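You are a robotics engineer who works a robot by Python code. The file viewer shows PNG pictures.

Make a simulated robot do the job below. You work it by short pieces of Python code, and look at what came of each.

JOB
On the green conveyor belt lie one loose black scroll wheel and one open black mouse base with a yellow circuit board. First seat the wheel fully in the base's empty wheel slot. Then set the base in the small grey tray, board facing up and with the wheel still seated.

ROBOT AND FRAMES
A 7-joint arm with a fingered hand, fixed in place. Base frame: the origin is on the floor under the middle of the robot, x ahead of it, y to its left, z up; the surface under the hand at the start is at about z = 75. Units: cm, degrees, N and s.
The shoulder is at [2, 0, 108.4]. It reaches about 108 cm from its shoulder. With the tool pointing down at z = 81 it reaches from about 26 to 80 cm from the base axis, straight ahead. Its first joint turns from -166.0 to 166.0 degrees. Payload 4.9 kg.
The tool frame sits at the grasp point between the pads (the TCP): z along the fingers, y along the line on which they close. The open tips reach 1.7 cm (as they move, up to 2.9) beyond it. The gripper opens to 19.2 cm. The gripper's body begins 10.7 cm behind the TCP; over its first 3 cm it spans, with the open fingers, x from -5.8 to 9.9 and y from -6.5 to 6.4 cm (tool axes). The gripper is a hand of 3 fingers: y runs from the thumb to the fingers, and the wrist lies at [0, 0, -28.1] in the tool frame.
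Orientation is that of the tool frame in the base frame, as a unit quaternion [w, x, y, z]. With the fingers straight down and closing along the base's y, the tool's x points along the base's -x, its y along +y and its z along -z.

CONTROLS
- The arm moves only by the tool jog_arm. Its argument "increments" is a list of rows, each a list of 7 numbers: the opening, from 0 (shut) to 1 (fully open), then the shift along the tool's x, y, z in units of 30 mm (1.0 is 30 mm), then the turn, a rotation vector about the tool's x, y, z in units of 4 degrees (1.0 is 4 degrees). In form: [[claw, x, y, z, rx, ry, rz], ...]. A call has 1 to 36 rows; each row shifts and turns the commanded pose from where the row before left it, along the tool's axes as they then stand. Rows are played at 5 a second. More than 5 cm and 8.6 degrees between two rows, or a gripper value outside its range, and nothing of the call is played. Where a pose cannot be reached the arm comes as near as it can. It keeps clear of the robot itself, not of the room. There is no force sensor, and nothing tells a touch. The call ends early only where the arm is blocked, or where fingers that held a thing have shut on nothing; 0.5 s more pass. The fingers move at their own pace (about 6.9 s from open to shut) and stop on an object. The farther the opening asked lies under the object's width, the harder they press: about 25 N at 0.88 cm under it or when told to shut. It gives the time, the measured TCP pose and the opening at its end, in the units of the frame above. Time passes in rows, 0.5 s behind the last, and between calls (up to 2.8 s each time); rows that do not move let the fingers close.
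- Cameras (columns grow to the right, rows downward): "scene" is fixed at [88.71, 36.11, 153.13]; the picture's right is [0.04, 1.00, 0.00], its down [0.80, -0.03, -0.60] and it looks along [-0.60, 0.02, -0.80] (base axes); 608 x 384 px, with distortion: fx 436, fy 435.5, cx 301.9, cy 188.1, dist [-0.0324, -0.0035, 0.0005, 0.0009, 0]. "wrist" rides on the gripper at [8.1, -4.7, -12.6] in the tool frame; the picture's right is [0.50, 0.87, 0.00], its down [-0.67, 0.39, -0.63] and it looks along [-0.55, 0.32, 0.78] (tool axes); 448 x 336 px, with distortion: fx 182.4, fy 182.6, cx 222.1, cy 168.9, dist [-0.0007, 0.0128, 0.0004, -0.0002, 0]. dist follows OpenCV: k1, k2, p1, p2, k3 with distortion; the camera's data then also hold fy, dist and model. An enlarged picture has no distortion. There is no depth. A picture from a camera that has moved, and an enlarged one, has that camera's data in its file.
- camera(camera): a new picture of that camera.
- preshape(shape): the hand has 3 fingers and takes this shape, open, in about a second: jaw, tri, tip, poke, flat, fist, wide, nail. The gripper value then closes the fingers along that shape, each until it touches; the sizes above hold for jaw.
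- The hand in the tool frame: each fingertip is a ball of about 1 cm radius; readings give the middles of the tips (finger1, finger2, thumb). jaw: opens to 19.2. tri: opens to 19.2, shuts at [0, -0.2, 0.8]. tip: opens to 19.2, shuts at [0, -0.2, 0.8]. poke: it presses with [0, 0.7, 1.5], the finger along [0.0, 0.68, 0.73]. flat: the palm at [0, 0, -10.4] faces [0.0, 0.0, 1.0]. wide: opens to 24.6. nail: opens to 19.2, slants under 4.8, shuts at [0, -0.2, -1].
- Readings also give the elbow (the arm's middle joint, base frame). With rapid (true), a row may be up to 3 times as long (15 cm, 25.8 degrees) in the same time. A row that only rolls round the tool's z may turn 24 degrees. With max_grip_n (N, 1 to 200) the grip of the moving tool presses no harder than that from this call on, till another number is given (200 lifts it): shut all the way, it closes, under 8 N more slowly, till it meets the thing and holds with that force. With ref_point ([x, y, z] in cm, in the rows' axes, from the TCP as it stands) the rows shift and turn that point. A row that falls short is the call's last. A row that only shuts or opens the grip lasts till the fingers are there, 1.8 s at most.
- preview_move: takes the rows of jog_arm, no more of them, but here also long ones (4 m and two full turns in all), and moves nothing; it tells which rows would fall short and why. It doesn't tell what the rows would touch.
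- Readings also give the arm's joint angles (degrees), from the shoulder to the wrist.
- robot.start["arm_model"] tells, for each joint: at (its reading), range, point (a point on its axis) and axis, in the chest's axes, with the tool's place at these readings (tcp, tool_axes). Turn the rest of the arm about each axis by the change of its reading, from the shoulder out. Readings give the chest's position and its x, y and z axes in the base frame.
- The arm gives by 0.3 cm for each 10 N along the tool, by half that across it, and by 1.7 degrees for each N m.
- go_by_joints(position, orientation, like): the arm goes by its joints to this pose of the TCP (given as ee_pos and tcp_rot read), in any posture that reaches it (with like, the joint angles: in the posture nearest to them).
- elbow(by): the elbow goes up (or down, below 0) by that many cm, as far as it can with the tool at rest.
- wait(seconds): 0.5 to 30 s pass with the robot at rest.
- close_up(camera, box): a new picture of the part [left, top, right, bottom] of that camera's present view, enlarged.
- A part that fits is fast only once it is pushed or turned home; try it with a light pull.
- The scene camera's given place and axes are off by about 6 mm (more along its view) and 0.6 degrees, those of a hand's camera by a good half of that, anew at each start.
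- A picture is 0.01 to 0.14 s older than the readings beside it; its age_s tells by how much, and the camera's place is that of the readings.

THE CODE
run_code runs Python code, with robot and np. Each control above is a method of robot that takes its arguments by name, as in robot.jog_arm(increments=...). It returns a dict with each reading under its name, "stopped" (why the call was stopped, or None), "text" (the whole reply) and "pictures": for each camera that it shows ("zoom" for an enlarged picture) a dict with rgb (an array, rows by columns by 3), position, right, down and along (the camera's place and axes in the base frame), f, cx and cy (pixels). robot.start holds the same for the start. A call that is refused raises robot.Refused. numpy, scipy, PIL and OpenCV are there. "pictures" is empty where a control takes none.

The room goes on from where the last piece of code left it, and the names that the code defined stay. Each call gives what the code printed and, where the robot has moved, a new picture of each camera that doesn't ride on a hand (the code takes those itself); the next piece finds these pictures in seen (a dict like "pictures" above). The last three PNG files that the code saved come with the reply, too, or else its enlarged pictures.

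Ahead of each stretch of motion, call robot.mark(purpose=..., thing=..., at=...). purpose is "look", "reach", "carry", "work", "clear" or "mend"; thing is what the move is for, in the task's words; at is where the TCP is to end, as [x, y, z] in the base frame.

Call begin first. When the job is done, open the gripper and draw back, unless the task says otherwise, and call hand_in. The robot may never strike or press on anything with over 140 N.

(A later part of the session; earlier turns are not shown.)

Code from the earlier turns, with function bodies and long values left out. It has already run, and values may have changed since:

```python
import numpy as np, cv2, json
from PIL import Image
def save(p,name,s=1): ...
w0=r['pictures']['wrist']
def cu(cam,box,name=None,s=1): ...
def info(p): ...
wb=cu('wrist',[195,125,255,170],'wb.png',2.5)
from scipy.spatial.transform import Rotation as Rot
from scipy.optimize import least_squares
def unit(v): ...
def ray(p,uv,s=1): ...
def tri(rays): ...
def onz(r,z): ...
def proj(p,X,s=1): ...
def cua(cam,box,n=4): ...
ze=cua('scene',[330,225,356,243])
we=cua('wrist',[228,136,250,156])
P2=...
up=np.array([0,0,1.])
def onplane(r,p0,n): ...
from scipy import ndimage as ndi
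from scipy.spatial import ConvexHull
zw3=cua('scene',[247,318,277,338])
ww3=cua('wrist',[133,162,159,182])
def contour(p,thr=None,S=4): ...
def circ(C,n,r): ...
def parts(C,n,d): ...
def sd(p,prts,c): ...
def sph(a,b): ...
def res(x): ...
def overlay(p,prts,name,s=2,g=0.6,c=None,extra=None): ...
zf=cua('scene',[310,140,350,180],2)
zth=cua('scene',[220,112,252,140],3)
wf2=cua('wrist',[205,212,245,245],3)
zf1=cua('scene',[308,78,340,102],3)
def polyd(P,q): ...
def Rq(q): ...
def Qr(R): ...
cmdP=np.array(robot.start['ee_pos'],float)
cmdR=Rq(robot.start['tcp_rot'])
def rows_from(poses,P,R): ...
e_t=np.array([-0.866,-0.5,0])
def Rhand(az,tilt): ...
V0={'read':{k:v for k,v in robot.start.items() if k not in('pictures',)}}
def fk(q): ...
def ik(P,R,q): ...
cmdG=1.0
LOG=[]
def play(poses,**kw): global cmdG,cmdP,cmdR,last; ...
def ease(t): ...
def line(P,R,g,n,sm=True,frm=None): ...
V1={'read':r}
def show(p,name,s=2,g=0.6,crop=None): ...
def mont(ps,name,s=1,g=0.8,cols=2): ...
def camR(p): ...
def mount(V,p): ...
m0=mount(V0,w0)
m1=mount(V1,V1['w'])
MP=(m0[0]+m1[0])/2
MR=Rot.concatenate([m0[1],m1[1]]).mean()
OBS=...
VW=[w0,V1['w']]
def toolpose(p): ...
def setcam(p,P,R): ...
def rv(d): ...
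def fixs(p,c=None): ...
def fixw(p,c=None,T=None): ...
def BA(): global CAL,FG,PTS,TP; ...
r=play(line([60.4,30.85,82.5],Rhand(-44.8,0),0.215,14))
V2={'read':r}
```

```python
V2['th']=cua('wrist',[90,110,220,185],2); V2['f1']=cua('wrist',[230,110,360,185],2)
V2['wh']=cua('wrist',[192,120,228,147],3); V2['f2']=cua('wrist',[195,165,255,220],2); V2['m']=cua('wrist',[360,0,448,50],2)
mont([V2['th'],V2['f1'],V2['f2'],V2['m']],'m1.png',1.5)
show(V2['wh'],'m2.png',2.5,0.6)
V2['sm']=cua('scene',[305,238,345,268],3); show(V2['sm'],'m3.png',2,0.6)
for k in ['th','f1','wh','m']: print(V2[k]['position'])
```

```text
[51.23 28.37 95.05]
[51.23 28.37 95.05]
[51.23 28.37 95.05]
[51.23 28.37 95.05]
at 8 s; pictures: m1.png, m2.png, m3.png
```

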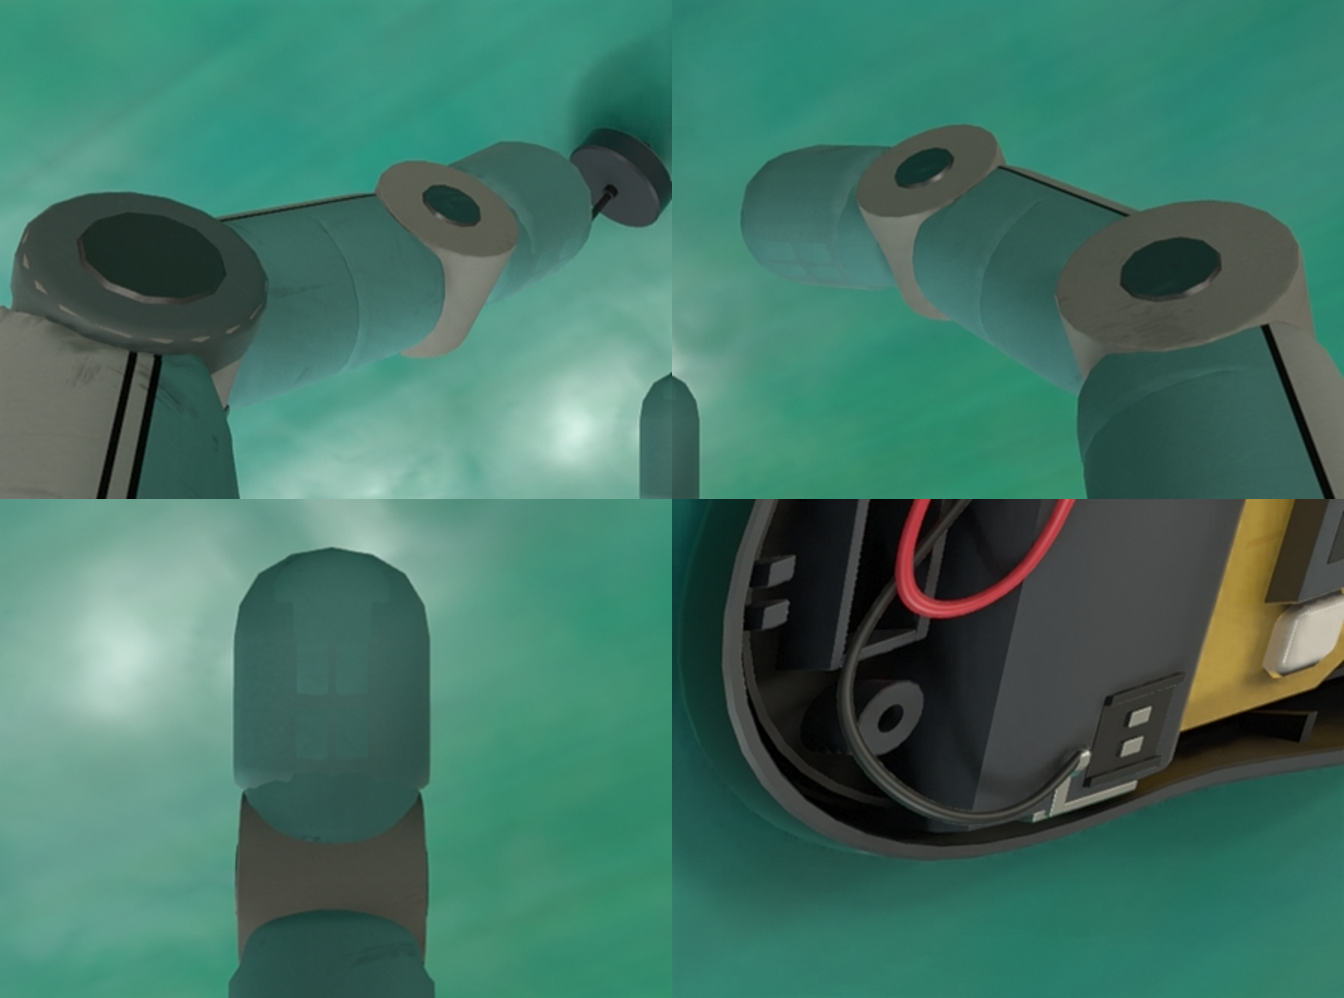

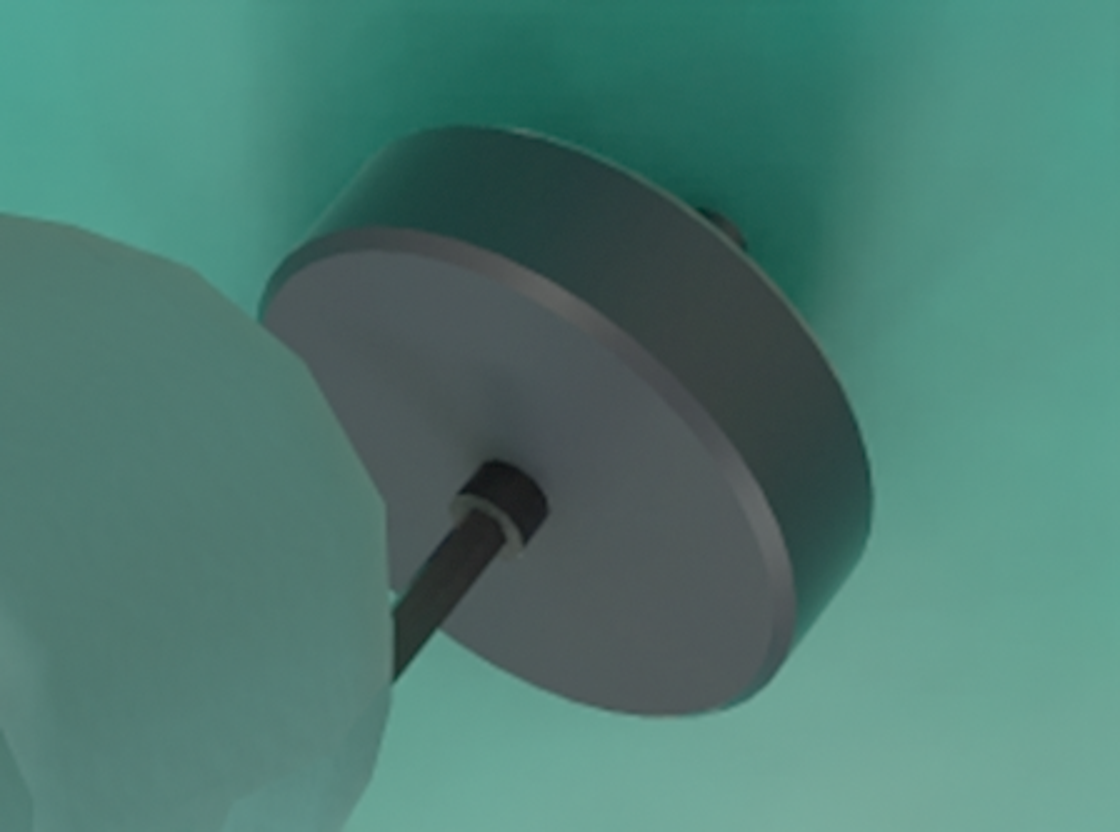

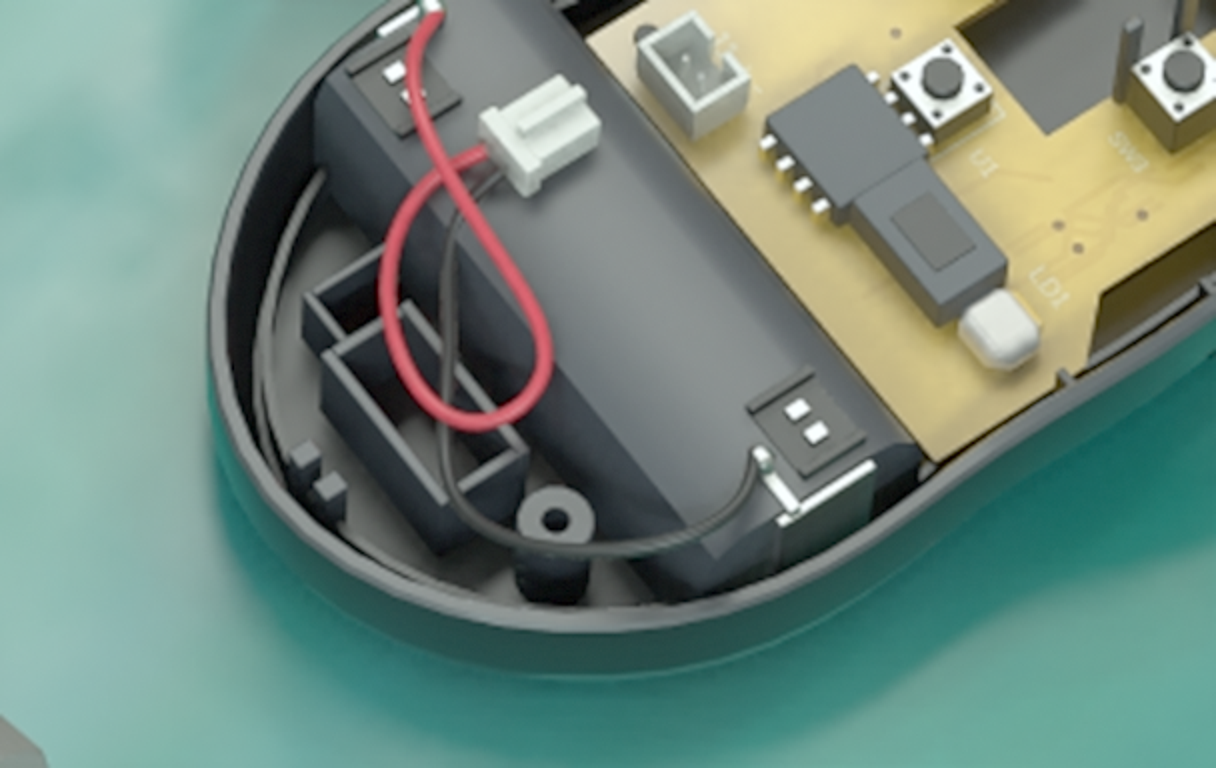

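```python
VW=[w0,V1['w'],V2['w']]
OBS+=[(2,'w',V2['m'],(218,218),1.5,'boss'),(2,'w',V2['m'],(468,217),1.5,'padA'),(2,'w',V2['m'],(460,248),1.5,'padB'),
(0,'s',V2['sm'],(555,518),2,'boss'),(0,'s',V2['sm'],(797,409),2,'padA'),(0,'s',V2['sm'],(816,432),2,'padB'),
(0,'w',wb,(296,524),2.5,'boss'),(0,'w',wb,(444,586),2.5,'padA'),(0,'w',wb,(445,601),2.5,'padB'),
(2,'w',V2['wh'],(487,526),2.5,'hub'),(0,'s',zw3,(571,401),2,'hub'),(1,'w',V1['wh'],(388,405),2,'hub'),
(2,'w',V2['th'],(452,203),1.5,(-90,1,'d')),(2,'w',V2['th'],(151,255),1.5,(-90,1,'m')),(2,'w',V2['f1'],(252,166),1.5,(30,-1,'d')),(2,'w',V2['f1'],(498,267),1.5,(30,-1,'m')),
(0,'s',V2['sm'],(695,14),2,'J1a'),(1,'w',V1['m'],(320,314),2,'J1a'),(0,'s',V2['sm'],(637,49),2,'J1b'),(1,'w',V1['m'],(261,323),2,'J1b'),
(0,'s',V2['sm'],(395,71),2,'padC'),(1,'w',V1['m'],(82,317),2,'padC'),(0,'s',V2['sm'],(561,75),2,'plug'),(1,'w',V1['m'],(186,391),2,'plug')]
BA()
def mframe():
    O=np.mean([PTS[k] for k in ['c1','c2','c3','c4']],0)
    fw=PTS['c1']+PTS['c2']-PTS['c3']-PTS['c4']+2*(PTS['v1']-PTS['v3'])+2*np.cross(PTS['sw1']-PTS['sw2'],up); fw[2]=0; fw=unit(fw); ax=np.cross(up,fw)
    return O,np.stack([fw,ax,up],1)
O,M=mframe(); print(O,np.degrees(np.arctan2(M[1,1],M[0,1])))
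for k in PTS: print(k,(PTS[k]-O)@M)
```

```text
cal [-0.701 -0.251 -0.63  -0.073  0.148  0.314 -0.028 -0.096 -0.139  0.128 -0.248  0.201] 
sd [0.25  0.274 0.298 0.182 0.19  0.15  0.048 0.063 0.246 0.18  0.129 0.155] 
tool [[ 0.004 -0.014 -0.002 -0.036 -0.06   0.052]
 [-0.023  0.028  0.05   0.036  0.059  0.004]
 [ 0.025 -0.01  -0.041 -0.016 -0.016 -0.084]] 
L [1.073 1.124 1.312]
(0, -90, 'd') [10.099 -1.964]
(0, -90, 'm') [ 8.546 -5.892]
(0, 30, 'd') [10.044 -1.994]
(0, 30, 'm') [ 8.661 -5.818]
(0, 150, 'd') [10.268 -2.149]
(0, 150, 'm') [ 8.793 -5.905]
(1, -90, 'd') [ 6.952 -1.943]
(1, -90, 'm') [ 8.464 -5.863]
(1, 30, 'd') [ 7.785 -1.635]
(1, 30, 'm') [ 8.369 -5.626]
(1, 150, 'd') [ 8.02  -1.961]
(1, 150, 'm') [ 8.346 -5.687]
(2, -90, 'd') [ 4.378 -1.646]
(2, -90, 'm') [ 6.806 -5.101]
(2, 30, 'd') [ 4.96  -1.177]
(2, 30, 'm') [ 6.577 -4.898]
tip [62.142 28.991 77.127] [0.064 0.098 0.264] slot [43.749 45.685 75.835] chip [37.278 34.325 75.094]
[43.749 45.685 75.835] -147.1212095980314
J1a [-2.767  1.662  0.459]
J1b [-3.33   1.675  0.442]
boss [-6.293 -1.252  0.387]
c1 [0.977 0.594 0.01 ]
c2 [ 0.985 -0.587 -0.003]
c3 [-0.975 -0.596 -0.007]
c4 [-0.987  0.589 -0.001]
chip [-6.028 11.602 -0.741]
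encW [-0.007  1.505  1.328]
hub [-23.546  -6.274   0.597]
mid [-1.501  0.128  0.418]
padA [-4.45  -1.821  1.062]
padB [-4.451 -2.063  1.06 ]
padC [-5.242  2.31   1.08 ]
plug [-4.274  1.46   1.271]
postB [-0.284 -0.642  1.118]
postF [ 0.272 -0.64   1.125]
sw1 [1.192 1.72  0.768]
sw2 [ 1.188 -1.481  0.773]
sw3 [-0.003 -0.999  0.672]
tip [-24.005  -6.385   1.292]
v1 [1.396 0.817 0.012]
v2 [ 1.388 -0.686  0.023]
v3 [-1.397  0.82  -0.001]
v4 [-1.999  1.821 -0.002]
v5 [-1.096  1.817  0.006]
at 8 s; pictures: none, as the robot has not moved
```

```python
def wparts(C,n,d):
    R,w,Lt,rt,Lk,rk,Lh=d; ch=0.04
    return [np.vstack([circ(C+n*(w/2-ch),n,R),circ(C-n*(w/2-ch),n,R),circ(C+n*w/2,n,R-ch),circ(C-n*w/2,n,R-ch)]),
            np.vstack([circ(C+n*Lh,n,rt),circ(C+n*Lt,n,rt)]),np.vstack([circ(C-n*w/2,n,rk),circ(C-n*Lk,n,rk)]),np.vstack([circ(C+n*w/2,n,rk),circ(C+n*Lh,n,rk)])]
def hd(p,q,c):
    h=ConvexHull(proj(p,q)); return (c@h.equations[:,:2].T+h.equations[:,2]).max(1)
def gimg(p):
    if '_g' not in p: p['_g']=ndi.gaussian_filter(255*(np.clip(p['rgb'],1,255)/255.)**0.8,(0.7,0.7,0))
    return p['_g']
def search(p,pts,nr,k,thr=1.2):
    G=gimg(p); ts=np.arange(-k,k+0.01,0.25); Q=pts[:,None,:]+ts[None,:,None]*nr[:,None,:]
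    v=np.stack([ndi.map_coordinates(G[...,c],[Q[...,1],Q[...,0]],order=3,mode='nearest') for c in range(3)],-1)
    g=np.linalg.norm(np.gradient(v,0.25,axis=1),axis=2); i=np.argmax(g*np.exp(-0.5*(ts/k/1.0)**2),1); gm=g[np.arange(len(i)),i]
    H,W=G.shape[:2]; E=Q[np.arange(len(i)),i]
    ok=(gm>thr)&(i>0)&(i<len(ts)-1)&(E[:,0]>2)&(E[:,0]<W-3)&(E[:,1]>2)&(E[:,1]<H-3)
    return E,ok
def wedges(p,C,n,d,k,masks=()):
    pr=wparts(C,n,d); out=[]; thin=(p['position']-C)@n>0
    for j,q in enumerate(pr):
        uv=proj(p,q); v=uv[ConvexHull(uv).vertices]; v=np.vstack([v,v[:1]]); L=np.r_[0,np.cumsum(np.linalg.norm(np.diff(v,axis=0),axis=1))]
        s=np.arange(0,L[-1],3.0); I=lambda s:np.stack([np.interp(s%L[-1],L,v[:,0]),np.interp(s%L[-1],L,v[:,1])],1)
        pts=I(s); t=I(s+1)-I(s-1); nr=np.stack([t[:,1],-t[:,0]],1); nr/=np.linalg.norm(nr,axis=1)[:,None]
        ok=np.ones(len(s),bool)
        hide={0:[1,2,3],1:[3] if thin else [0,3],2:[0] if thin else [],3:[1] if thin else [0,1]}[j]
        for o in hide: ok&=hd(p,pr[o],pts)>2.5
        for m in masks: ok&=hd(p,m,pts)>2
        E,g=search(p,pts,nr,k); out.append(E[ok&g])
    return out
def fitwheel(views,C,n,d,free_d=False,ks=(8,4,2.5,2.5),shift=True):
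    # views: (pic,masks); views after the first get a 2d shift of their own
    C=np.array(C,float); n=unit(n); d=np.array(d,float); sh=np.zeros((len(views),2))
    off=lambda p,s:s[0]*p['right']+s[1]*p['down']
    for k in ks:
        Es=[wedges(p,C+off(p,s),n,d,k,m) for (p,m),s in zip(views,sh)]
        u=unit(np.cross(n,[0.3,0.5,0.81])); v=np.cross(n,u)
        def un(x):
            s=sh.copy(); s[1:]+=x[12:].reshape(-1,2)*shift
            return C+x[:3],unit(n+x[3]*u+x[4]*v),d+x[5:12]*free_d,s
        def f(x):
            c,nn,dd,s=un(x); o=[x[5:]*0.5]
            for (p,m),E,ss in zip(views,Es,s):
                for q,e in zip(wparts(c+off(p,ss),nn,dd),E):
                    if len(e): o.append(hd(p,q,e))
            o.append(s.ravel()*30)
            return np.concatenate(o)
        so=least_squares(f,np.zeros(12+2*(len(views)-1)),loss='cauchy',f_scale=max(0.5,k/4),diff_step=None)
        C,n,d,sh=un(so.x)
    return C,n,d,sh,Es,np.median(np.abs(so.fun))
sphp=np.array([unit(v) for v in np.random.RandomState(0).randn(400,3)])
def tipmask(p,tip,r=1.17):
    P,R=toolpose(p); t=np.array(tip,float); b=t+np.r_[unit(t[:2])*1.4,-2.3]
    return P+R.apply(np.vstack([t+r*sphp,b+r*sphp]))
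n0=sph(np.radians(33.6),np.radians(-44.6)); C0=PTS['tip']-1.34*n0
D0=[1.19,0.6,1.34,0.09,1.08,0.15,0.47]
views=[(fixw(V2['wh'],T=TP[2]),[tipmask(V2['wh'],[0,-3.02,0.8])]),(fixw(V1['wh'],T=TP[1]),[]),(fixw(ww3,T=TP[0]),[]),(fixs(zw3),[])]
Cw,nw,DW,sh,Es,e=fitwheel(views,C0,n0,D0,True)
print(Cw,nw,np.degrees([np.arccos(nw[2]),np.arctan2(nw[1],nw[0])]),DW,sh,e)
def ov(p,C,n,d,E=None,s=1.5,g=0.6,extra=()):
    im=np.array(show(p,None,s,g)).copy()
    for q in list(wparts(C,n,d))+list(extra):
        uv=proj(p,q,s); h=ConvexHull(uv); cv2.polylines(im,[np.round(uv[h.vertices]*16).astype(np.int32)],True,(255,0,0),1,cv2.LINE_AA,4)
    if E is not None:
        for u in np.vstack(E): cv2.circle(im,tuple(np.round((u+0.5)*s-0.5).astype(int).tolist()),1,(255,255,0),-1)
    return Image.fromarray(im)
mont([ov(p,Cw+s[0]*p['right']+s[1]*p['down'],nw,DW,E,1.5 if i<3 else 1.1) for i,((p,m),E,s) in enumerate(zip(views,Es,sh))],'m1.png')
print('lowest',[q[:,2].min() for q in wparts(Cw,nw,DW)])
# clearance
BOX={'chip':([-2.85,-0.33,0],[-1.96,0.68,0.34]),'mid':([-1.8,-0.17,0],[-1.2,0.43,0.42]),'J1':([-3.35,0.95,0],[-2.75,1.68,0.47]),'batt':([-5.7,-2.5,0],[-3.6,2.8,1.07]),'plug':([-5,0.8,1],[-4.25,1.5,1.33]),
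'front':([2.2,-0.8,0],[2.45,1.0,0.34]),'tabL':([1.75,1.05,0],[2.1,1.5,0.2]),'sw1':([0.88,1.4,0],[1.5,2.03,0.77]),'sw2':([0.88,-1.8,0],[1.5,-1.17,0.77]),'enc':([-0.5,1.17,0],[0.5,1.72,1.34]),'wall':([-3,2.7,0],[0,3.1,1.0])}
def clear(h,roll,tilt,ac,no=0,zc=0.81):
    hf=np.sqrt((DW[0]+0.97)**2-h*h); r=hf/0.866; t=np.radians(tilt); b=np.array([0,np.sin(t),np.cos(t)]); e=np.array([0,np.cos(t),-np.sin(t)]); out={}
    for sg,ch in ((1,[(0,0,.97),(1.38,2.4,1.1),(3.9,5.8,1.25)]),(-1,[(0,0,.97),(2.0,1.9,1.1),(3.7,5.6,1.25)])):
        rad=np.array([sg*0.866,0,0])+0.5*e; ch=np.array(ch); S=np.vstack([np.linspace(ch[0],ch[1],12),np.linspace(ch[1],ch[2],12)])
        P=np.array([sg*hf,no,h])+np.outer(S[:,0],rad)+np.outer(S[:,1],b); P=Rot.from_euler('y',roll,degrees=True).apply(P)+[0,ac,zc]
        for k,(lo,hi) in BOX.items(): out[k]=min(out.get(k,9),(np.linalg.norm(P-np.clip(P,lo,hi),axis=1)-S[:,2]).min())
    return {k:round(float(v),2) for k,v in sorted(out.items(),key=lambda a:a[1])[:4]}
for h in (0.7,0.8,0.9):
    for roll in (3,5,7): print(h,roll,clear(h,roll,53,-0.22),clear(h,roll,53,0.15))
```

```text
[61.603 29.536 75.953] [ 0.419 -0.402  0.814] [ 35.491 -43.844] [1.193 0.691 1.347 0.093 1.135 0.155 0.553] [[ 0.     0.   ]
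 [-0.016  0.033]
 [-0.042  0.041]
 [-0.03  -0.032]] 0.2433404634251506
lowest [np.float64(75.00214796282862), np.float64(76.34906119137158), np.float64(74.93848672118098), np.float64(76.14352611909148)]
0.7 3 {'batt': -0.15, 'plug': -0.12, 'front': 0.1, 'mid': 0.24} {'batt': -0.15, 'plug': 0.04, 'front': 0.1, 'wall': 0.23}
0.7 5 {'batt': -0.03, 'plug': 0.0, 'front': 0.02, 'sw2': 0.28} {'batt': -0.03, 'front': 0.02, 'plug': 0.14, 'wall': 0.31}
0.7 7 {'front': -0.05, 'batt': 0.1, 'plug': 0.13, 'sw2': 0.26} {'front': -0.05, 'batt': 0.1, 'plug': 0.25, 'tabL': 0.31}
0.8 3 {'batt': -0.05, 'plug': -0.02, 'front': 0.2, 'mid': 0.34} {'batt': -0.05, 'plug': 0.13, 'front': 0.2, 'wall': 0.29}
0.8 5 {'batt': 0.08, 'plug': 0.1, 'front': 0.13, 'sw2': 0.32} {'batt': 0.08, 'front': 0.13, 'plug': 0.23, 'wall': 0.37}
0.8 7 {'front': 0.05, 'batt': 0.2, 'plug': 0.23, 'sw2': 0.29} {'front': 0.05, 'batt': 0.2, 'plug': 0.35, 'sw1': 0.37}
0.9 3 {'batt': 0.06, 'plug': 0.08, 'front': 0.31, 'sw2': 0.39} {'batt': 0.06, 'plug': 0.22, 'front': 0.31, 'wall': 0.35}
0.9 5 {'batt': 0.18, 'plug': 0.2, 'front': 0.24, 'sw2': 0.36} {'batt': 0.18, 'front': 0.24, 'plug': 0.33, 'wall': 0.44}
0.9 7 {'front': 0.16, 'batt': 0.3, 'plug': 0.33, 'sw2': 0.33} {'front': 0.16, 'batt': 0.3, 'sw1': 0.41, 'plug': 0.45}
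at 8 s; pictures: m1.png
```

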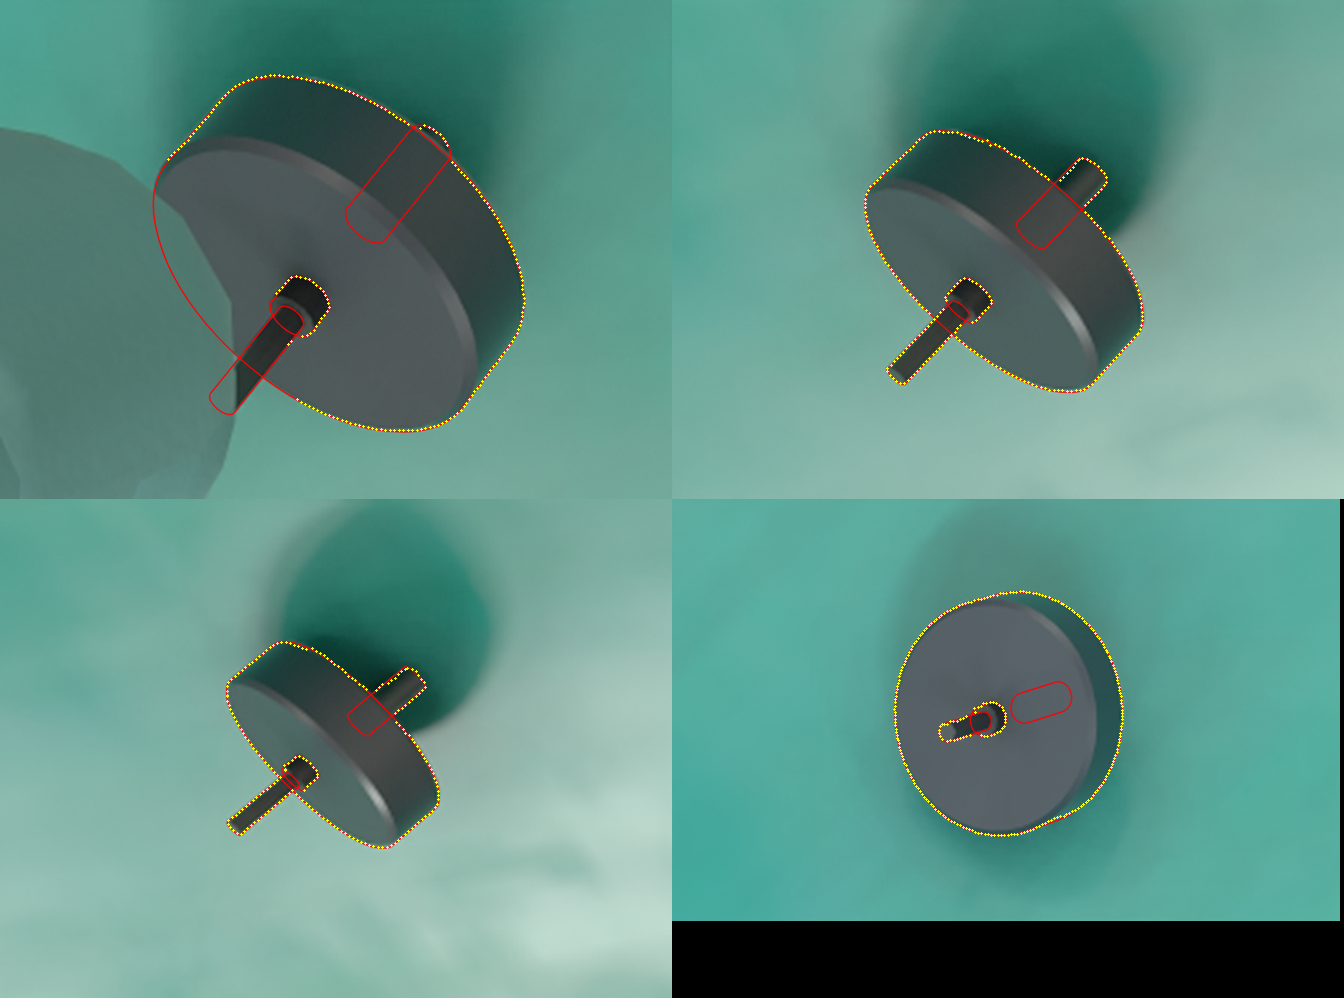

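```python
DW=np.array([1.195,0.695,1.35,0.093,1.135,0.155,0.553])
def tips(r,z=0.8): return [np.array([r*np.cos(a),r*np.sin(a),z]) for a in np.radians([30,150,-90])]
P,R=TP[2]
ex=[P+R.apply(t+rr*sphp) for t in tips(3.0) for rr in (0.97,1.08)]
a=cua('wrist',[165,118,225,165],2); b=cua('wrist',[235,115,295,162],2); c=cua('wrist',[200,165,250,205],2)
mont([ov(fixw(p,T=TP[2]),Cw,nw,DW,None,1.5,0.7,ex) for p in (a,b,c)]+[ov(fixs(V2['s']),Cw,nw,DW,None,1.1,0.7,ex)],'m1.png')
ex0=[TP[0][0]+TP[0][1].apply(t+rr*sphp) for t in tips(10.58) for rr in (0.97,1.08)]
ex1=[TP[1][0]+TP[1][1].apply(t+rr*sphp) for t in tips(6.31) for rr in (0.97,1.08)]
mont([ov(fixs(zth),Cw,nw,DW,None,1,0.7,ex0),ov(fixs(zf),Cw,nw,DW,None,1,0.7,ex0),ov(fixs(V1['sth']),Cw,nw,DW,None,1,0.7,ex1),ov(fixw(wf2,T=TP[0]),Cw,nw,DW,None,1.1,0.7,ex0)],'m2.png')
```

```text
at 8 s; pictures: m1.png, m2.png
```

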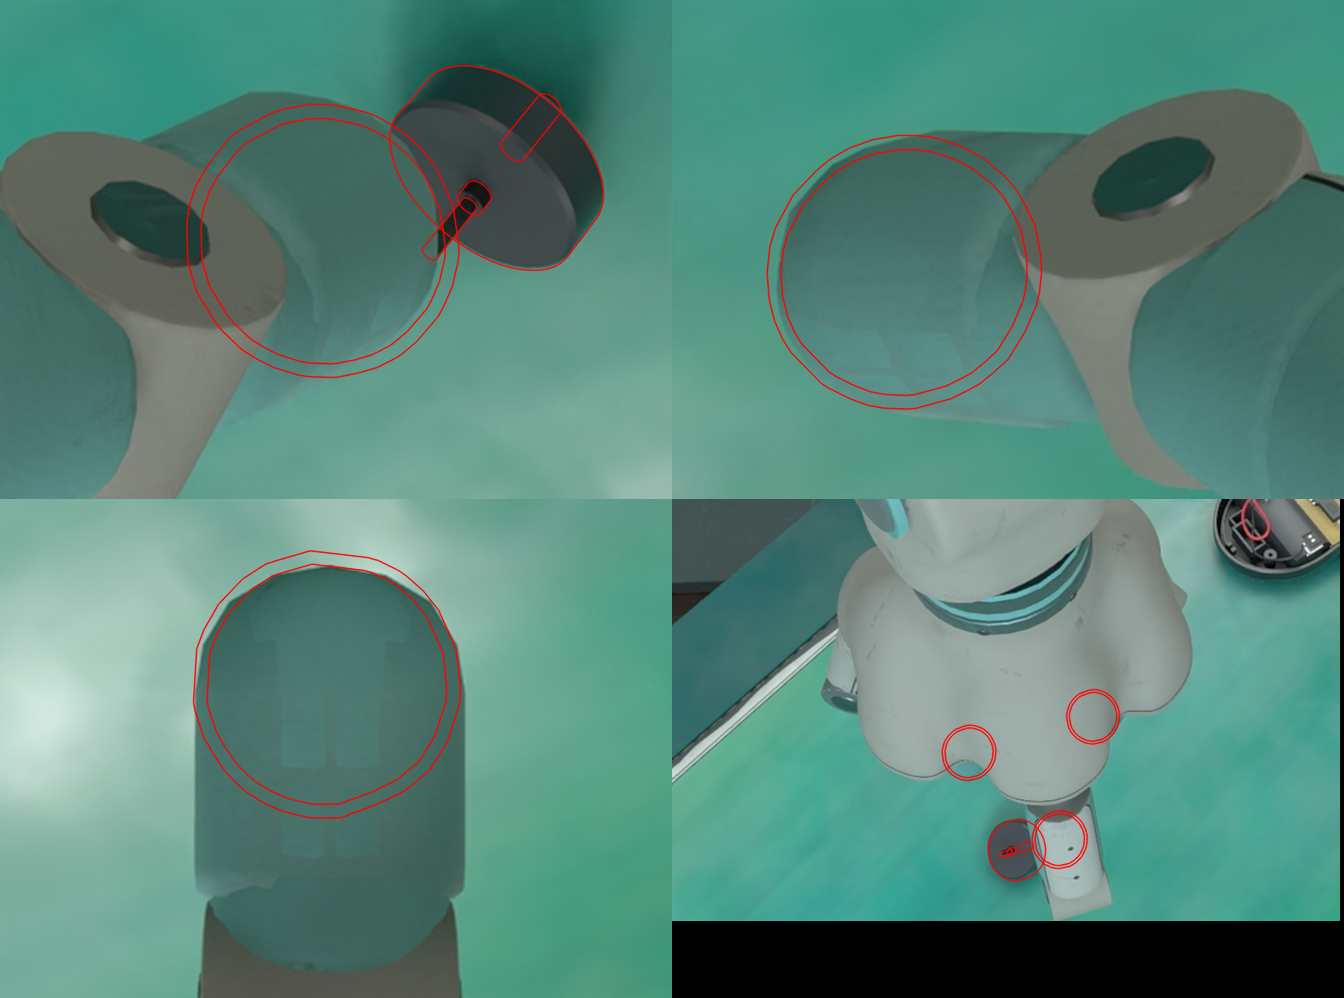

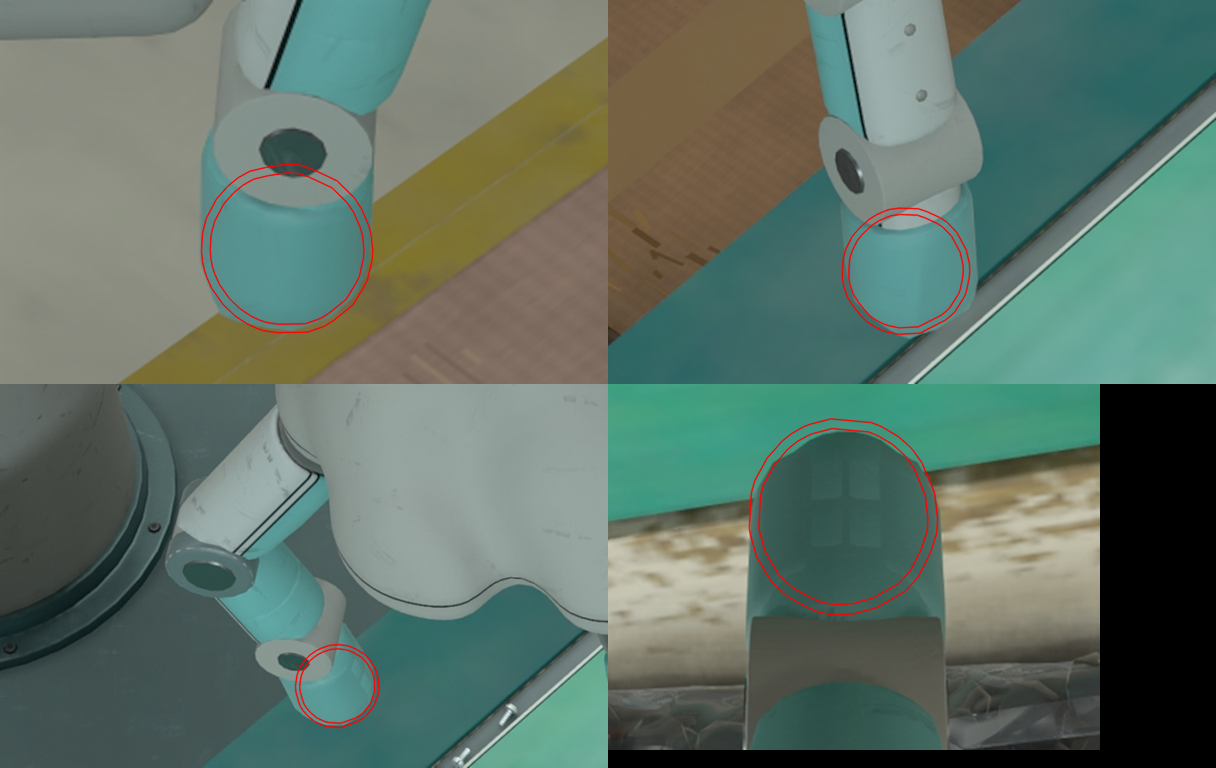

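```python
def tocmd(Pt,Rt,T):
    # command that takes the true pose T to the target
    return cmdP+(Pt-T[0]), Rt*T[1].inv()*cmdR
azw=np.degrees(np.arctan2(nw[1],nw[0])); uw=unit(up-nw*nw[2])
Rt=Rhand(azw,-2); pin_t=e_t*1.17+np.array([0,0,0.8]); Pt=Cw+0.83*uw+0.04*nw-Rt.apply(pin_t)
print(Pt)
robot.mark(purpose='reach',thing='black scroll wheel',at=np.round(Pt,2).tolist())
Pc,Rc=tocmd(Pt,Rt,TP[2])
r=play(line(Pc,Rc,0.19,9))
def wview(box=(175,135,265,200),n=3): return cua('wrist',list(box),n)
def inhand(p,C,n,r,name='m1.png',ks=(10,6,3,2.5)):
    q=fixw(p); P,R=toolpose(p); masks=[tipmask(p,t) for t in tips(r)]
    C,n,_,_,Es,e=fitwheel([(q,masks)],C,n,DW,ks=ks)
    Ct=R.inv().apply(C-P); nt=R.inv().apply(n)
    print('tool',P,'wheel',C,n,'in tool',Ct,nt,'err',round(e,2),[len(x) for x in Es[0]])
    l=np.array([0.5,-0.866,0]); ut=unit(np.cross(nt,l)); ut*=-np.sign(ut[2]); ft=np.cross(nt,ut)
    for t in tips(r)[1:]: print(' ball f,n,u',(t-Ct)@np.stack([ft,nt,ut],1))
    if name: ov(q,C,n,DW,Es[0],2.5,0.7,[P+R.apply(t+0.97*sphp) for t in tips(r)]).save(name)
    return Ct,nt
V3={'read':r,'wh':wview()}
Ct,nt=inhand(V3['wh'],Cw,nw,r['finger_gap']/2+0.99)
```

```text
[60.269 30.818 77.226]
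clock: 9.7
ee_pos: [60.13, 30.88, 77.11]
tcp_rot: [0.014, 0.123, 0.992, -0.011]
finger_gap: 3.74
shape: jaw
fingertips: [[2.32, 1.39, 0.82], [-2.37, 1.38, 0.88], [-0.04, -2.84, 0.77]]
joint angles: [-35.5, 41.8, 16.1, 71.0, -3.3, 50.8, -38.2]
elbow: [25.94, 17.09, 128.16]
joints allow a turn about the tool's z of: [210.0, -130.0]
chest position: [0.55, -0.68, 108.68]
chest axes: [[1.0, 0.0004, -0.0059], [-0.0004, 1.0, 0.0063], [0.0059, -0.0063, 1.0]]
stopped None | meas-cmd [-0.242  0.09  -0.206] [-0.11   0.211 -0.179]
tool [60.326 30.902 77.042] wheel [61.81  29.485 75.751] [ 0.42  -0.405  0.812] in tool [-1.743 -0.991  1.362] [-0.531 -0.304 -0.791] err 0.18 [76, 27, 12, 15]
 ball f,n,u [-2.463  0.099  0.799]
 ball f,n,u [2.49  0.086 0.799]
at 10 s; pictures: scene, m1.png
```

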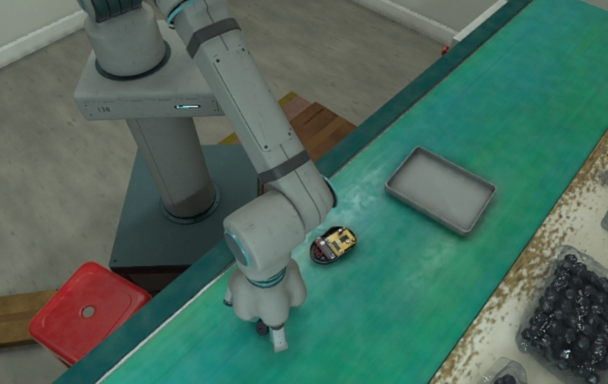

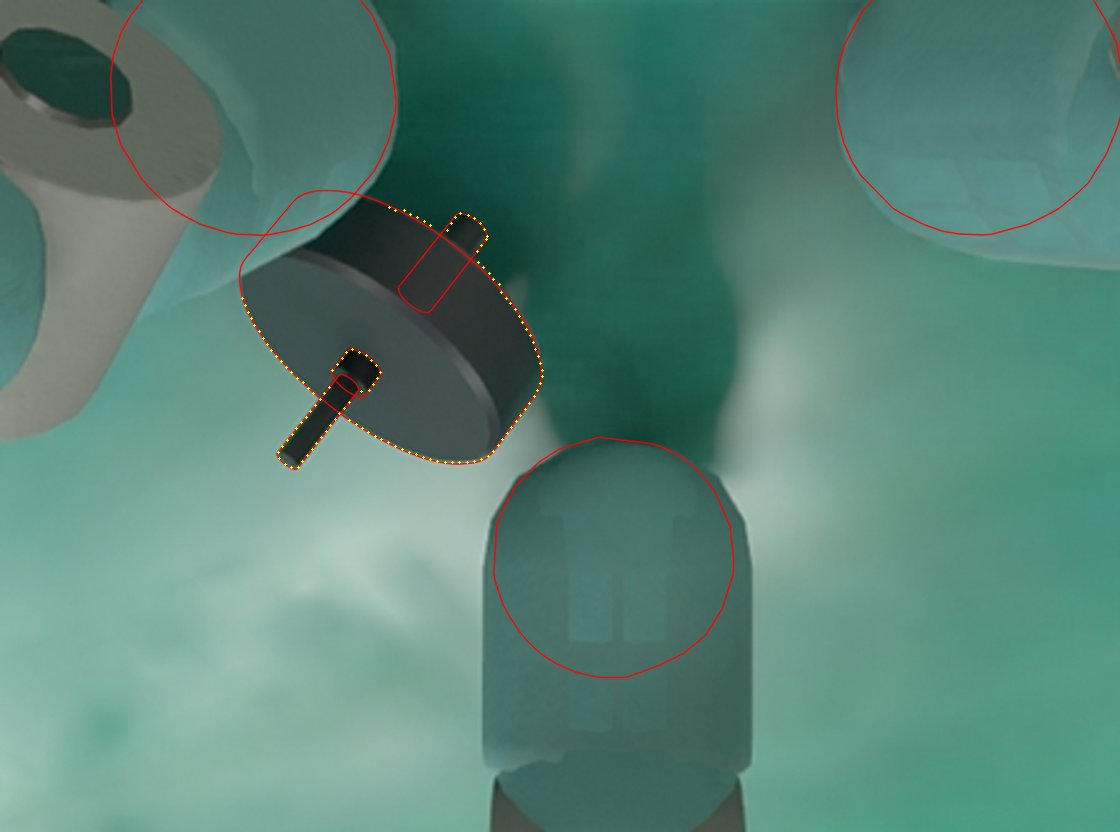

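```python
ew=unit([nw[0],nw[1],0])
robot.mark(purpose='reach',thing='black scroll wheel',at=np.round(Pt+0.18*ew,2).tolist())
Pc=cmdP+0.18*ew
r=play([(0.175,cmdP+0.12*ew,cmdR),(0.165,Pc,cmdR),(0.15,Pc,cmdR),(0.12,Pc,cmdR),(0.12,Pc,cmdR),(0.12,Pc,cmdR)],max_grip_n=4)
V4={'read':r,'wh':wview()}
P,R=toolpose(V4['wh'])
Ct,nt=inhand(V4['wh'],P+R.apply(Ct),R.apply(nt),r['finger_gap']/2+0.99)
```

```text
clock: 12.1
ee_pos: [60.24, 30.88, 77.22]
tcp_rot: [0.015, 0.123, 0.992, -0.01]
finger_gap: 2.6
shape: jaw
fingertips: [[1.54, 0.89, 0.58], [-1.5, 0.96, 0.59], [0.0, -2.13, 0.57]]
joint angles: [-35.4, 41.7, 16.0, 71.0, -3.3, 50.9, -38.4]
elbow: [25.94, 17.09, 128.16]
joints allow a turn about the tool's z of: [210.0, -130.0]
chest position: [0.55, -0.69, 108.68]
chest axes: [[1.0, 0.0004, -0.0059], [-0.0004, 1.0, 0.0063], [0.0059, -0.0063, 1.0]]
stopped None | meas-cmd [-0.261  0.215 -0.096] [-0.01   0.083 -0.176]
tool [60.234 30.699 77.253] wheel [61.779 29.216 75.924] [ 0.428 -0.384  0.818] in tool [-1.816 -1.036  1.407] [-0.535 -0.283 -0.796] err 0.05 [44, 27, 5, 13]
 ball f,n,u [-1.973 -0.045  1.12 ]
 ball f,n,u [ 1.992 -0.133  1.12 ]
at 12 s; pictures: scene, m1.png
```

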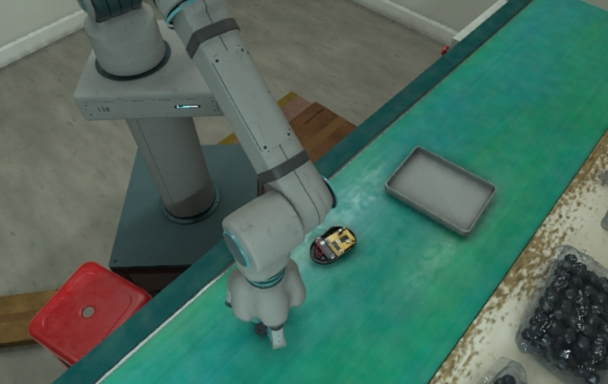

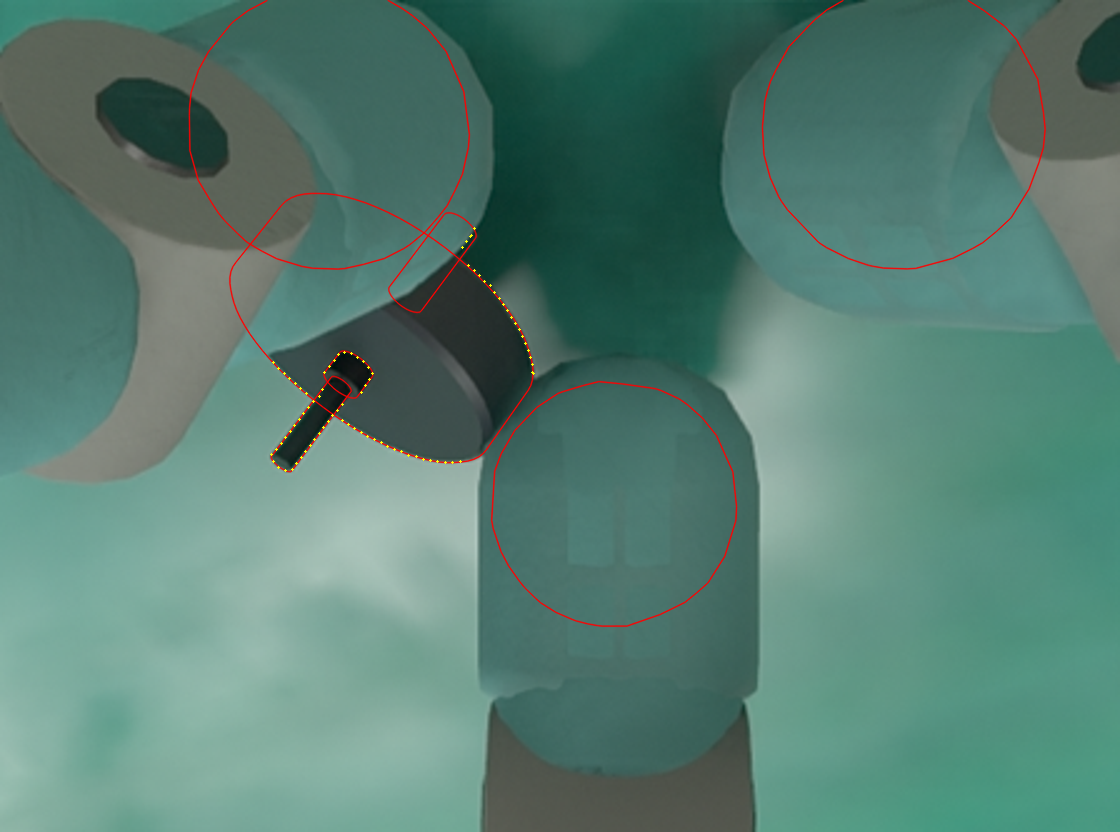

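```python
zw4=cua('scene',[247,318,277,338],3)
im1=ov(fixs(zw4),Cw+sh[3][0]*zw4['right']+sh[3][1]*zw4['down'],nw,DW,None,2)
im1.save('m1.png')
V4['w']=cua('wrist',[110,115,340,260],2); show(V4['w'],'m2.png',3,0.7)
V4['wh2']=wview()
P,R=toolpose(V4['wh2'])
Ct,nt=inhand(V4['wh2'],P+R.apply(Ct),R.apply(nt),2.0,None)
for g,p,rr,r_ in LOG: print(fk(r_['joint angles'])[0]-p, r_['chest position'])
```

```text
tool [60.234 30.699 77.253] wheel [61.779 29.217 75.925] [ 0.427 -0.385  0.818] in tool [-1.816 -1.036  1.406] [-0.534 -0.283 -0.796] err 0.02 [31, 27, 0, 9]
 ball f,n,u [-1.724 -0.139  1.235]
 ball f,n,u [ 1.739 -0.214  1.235]
[-0.163  0.098 -0.402] [0.21, -0.09, 108.65]
[-0.507  0.594 -0.117] [0.51, -0.64, 108.68]
[-0.495  0.477 -0.296] [0.55, -0.68, 108.68]
[-0.502  0.548 -0.09 ] [0.55, -0.69, 108.68]
at 12 s; pictures: m1.png, m2.png
```

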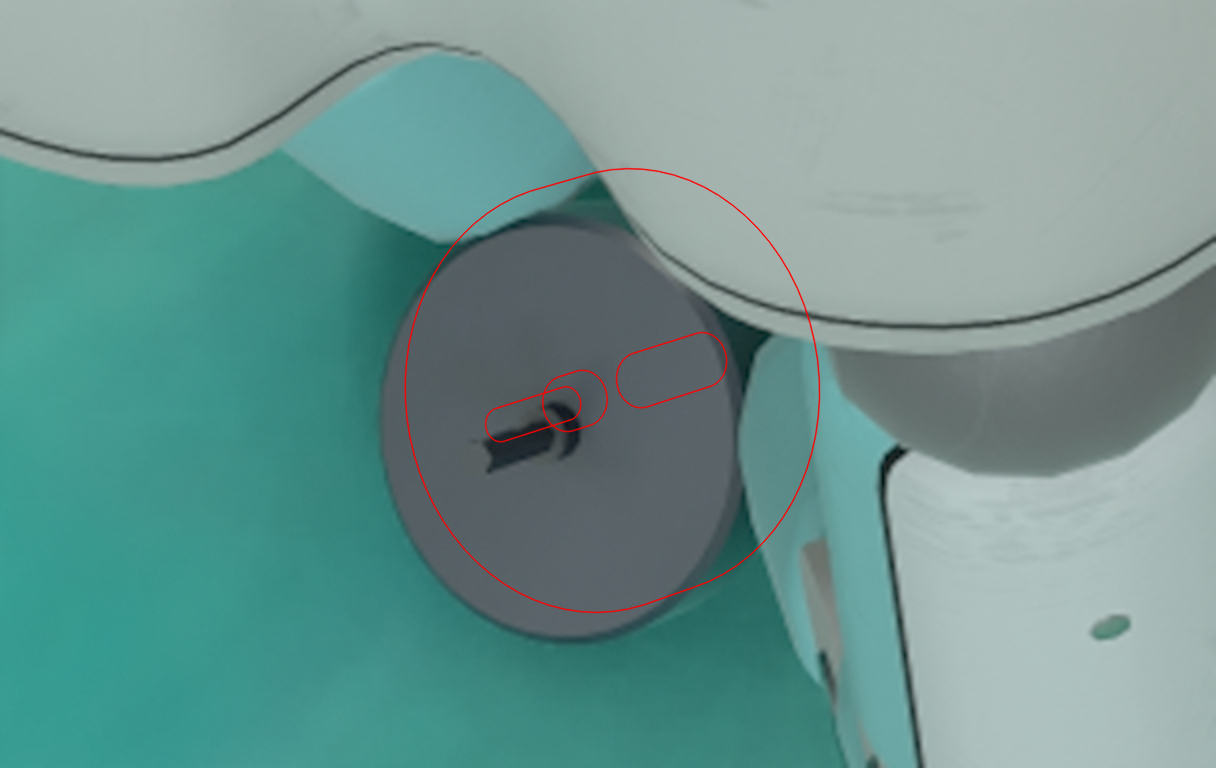

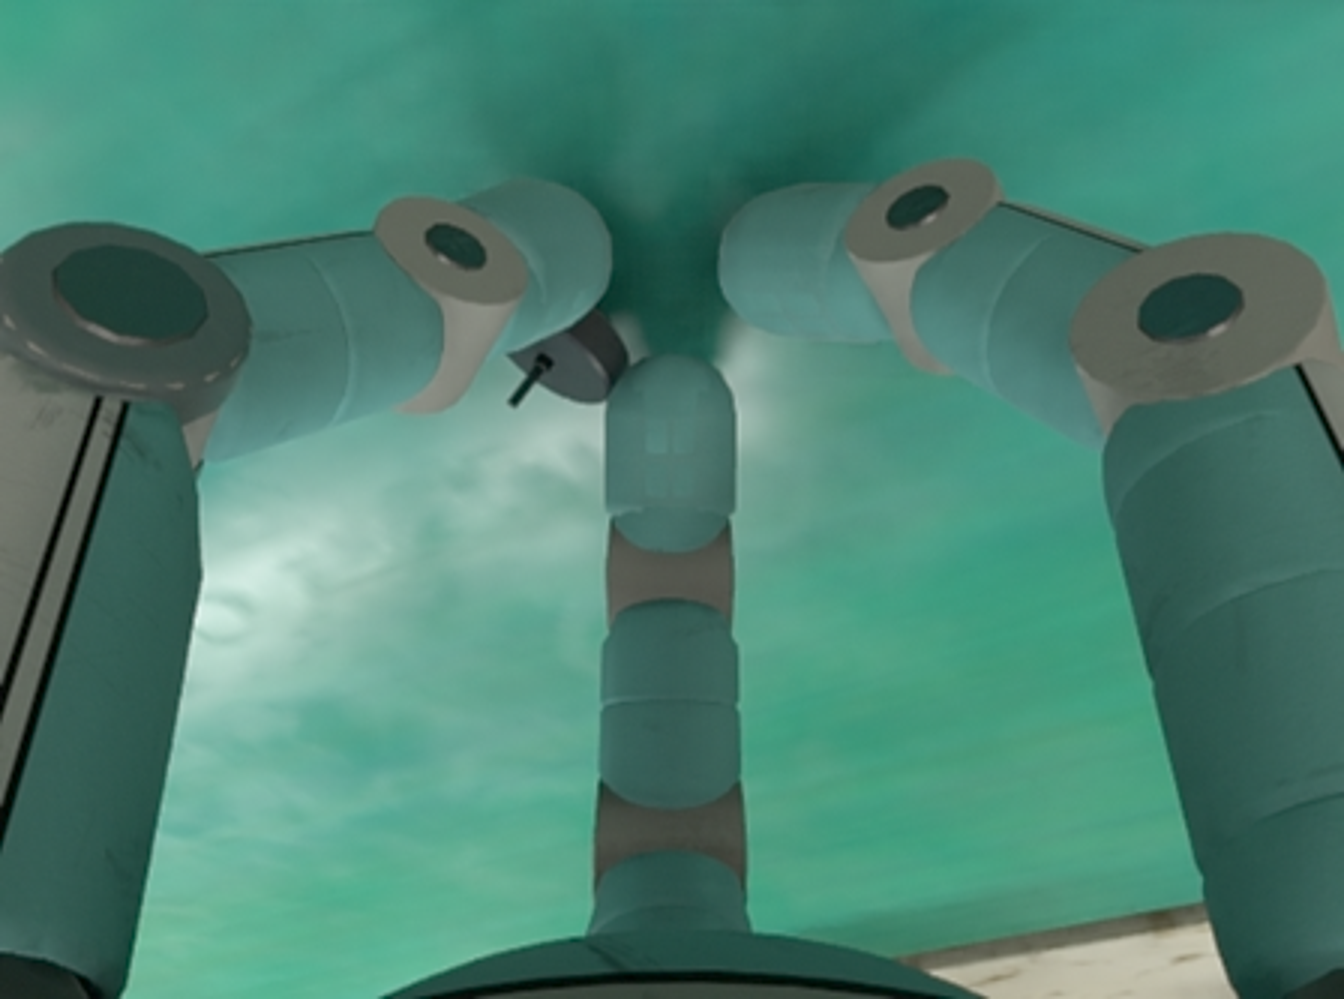

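```python
def inhand(p,C,n,tp,name='m1.png',ks=(10,6,3,2.5)):
    q=fixw(p); P,R=toolpose(p); tp=np.array(tp); masks=[tipmask(p,t) for t in tp]
    C,n,_,_,Es,e=fitwheel([(q,masks)],P+R.apply(C),R.apply(n),DW,ks=ks)
    Ct=R.inv().apply(C-P); nt=R.inv().apply(n)
    print('tool',P,'wheel',C,n,'in tool',Ct,nt,'err',round(e,2),[len(x) for x in Es[0]])
    l=unit(tp[2]-tp[1]); ut=unit(np.cross(nt,l)); ut*=-np.sign(ut[2]); ft=np.cross(nt,ut)
    for t in tp[1:]: print(' ball f,n,u',(t-Ct)@np.stack([ft,nt,ut],1))
    if name: ov(q,C,n,DW,Es[0],2.5,0.7,[P+R.apply(t+0.97*sphp) for t in tp]).save(name)
    return Ct,nt
Pgrasp=cmdP.copy()
robot.mark(purpose='carry',thing='black scroll wheel',at=np.round(cmdP+[0,0,0.5],2).tolist())
r=play(line(cmdP+[0,0,0.5],cmdR,cmdG,4))
V5={'read':r,'wh':wview()}
show(V5['wh'],'m1.png',2.5,0.7)
zw5=cua('scene',[247,318,277,338],3); ov(fixs(zw5),Cw+sh[3][0]*zw4['right']+sh[3][1]*zw4['down'],nw,DW,None,2).save('m2.png')
```

```text
clock: 13.2
ee_pos: [60.41, 30.71, 77.64]
tcp_rot: [0.015, 0.123, 0.992, -0.01]
finger_gap: 2.33
shape: jaw
fingertips: [[1.86, 1.12, 0.81], [-1.71, 0.94, 0.76], [0.01, -2.11, 0.69]]
joint angles: [-35.4, 41.4, 15.9, 71.1, -3.3, 51.2, -38.4]
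elbow: [25.88, 16.96, 128.78]
joints allow a turn about the tool's z of: [210.0, -130.0]
chest position: [0.55, -0.68, 108.68]
chest axes: [[1.0, 0.0004, -0.0059], [-0.0004, 1.0, 0.0063], [0.0059, -0.0063, 1.0]]
stopped None | meas-cmd [-0.091  0.045 -0.176] [-0.01   0.083 -0.176]
at 13 s; pictures: scene, m1.png, m2.png
```

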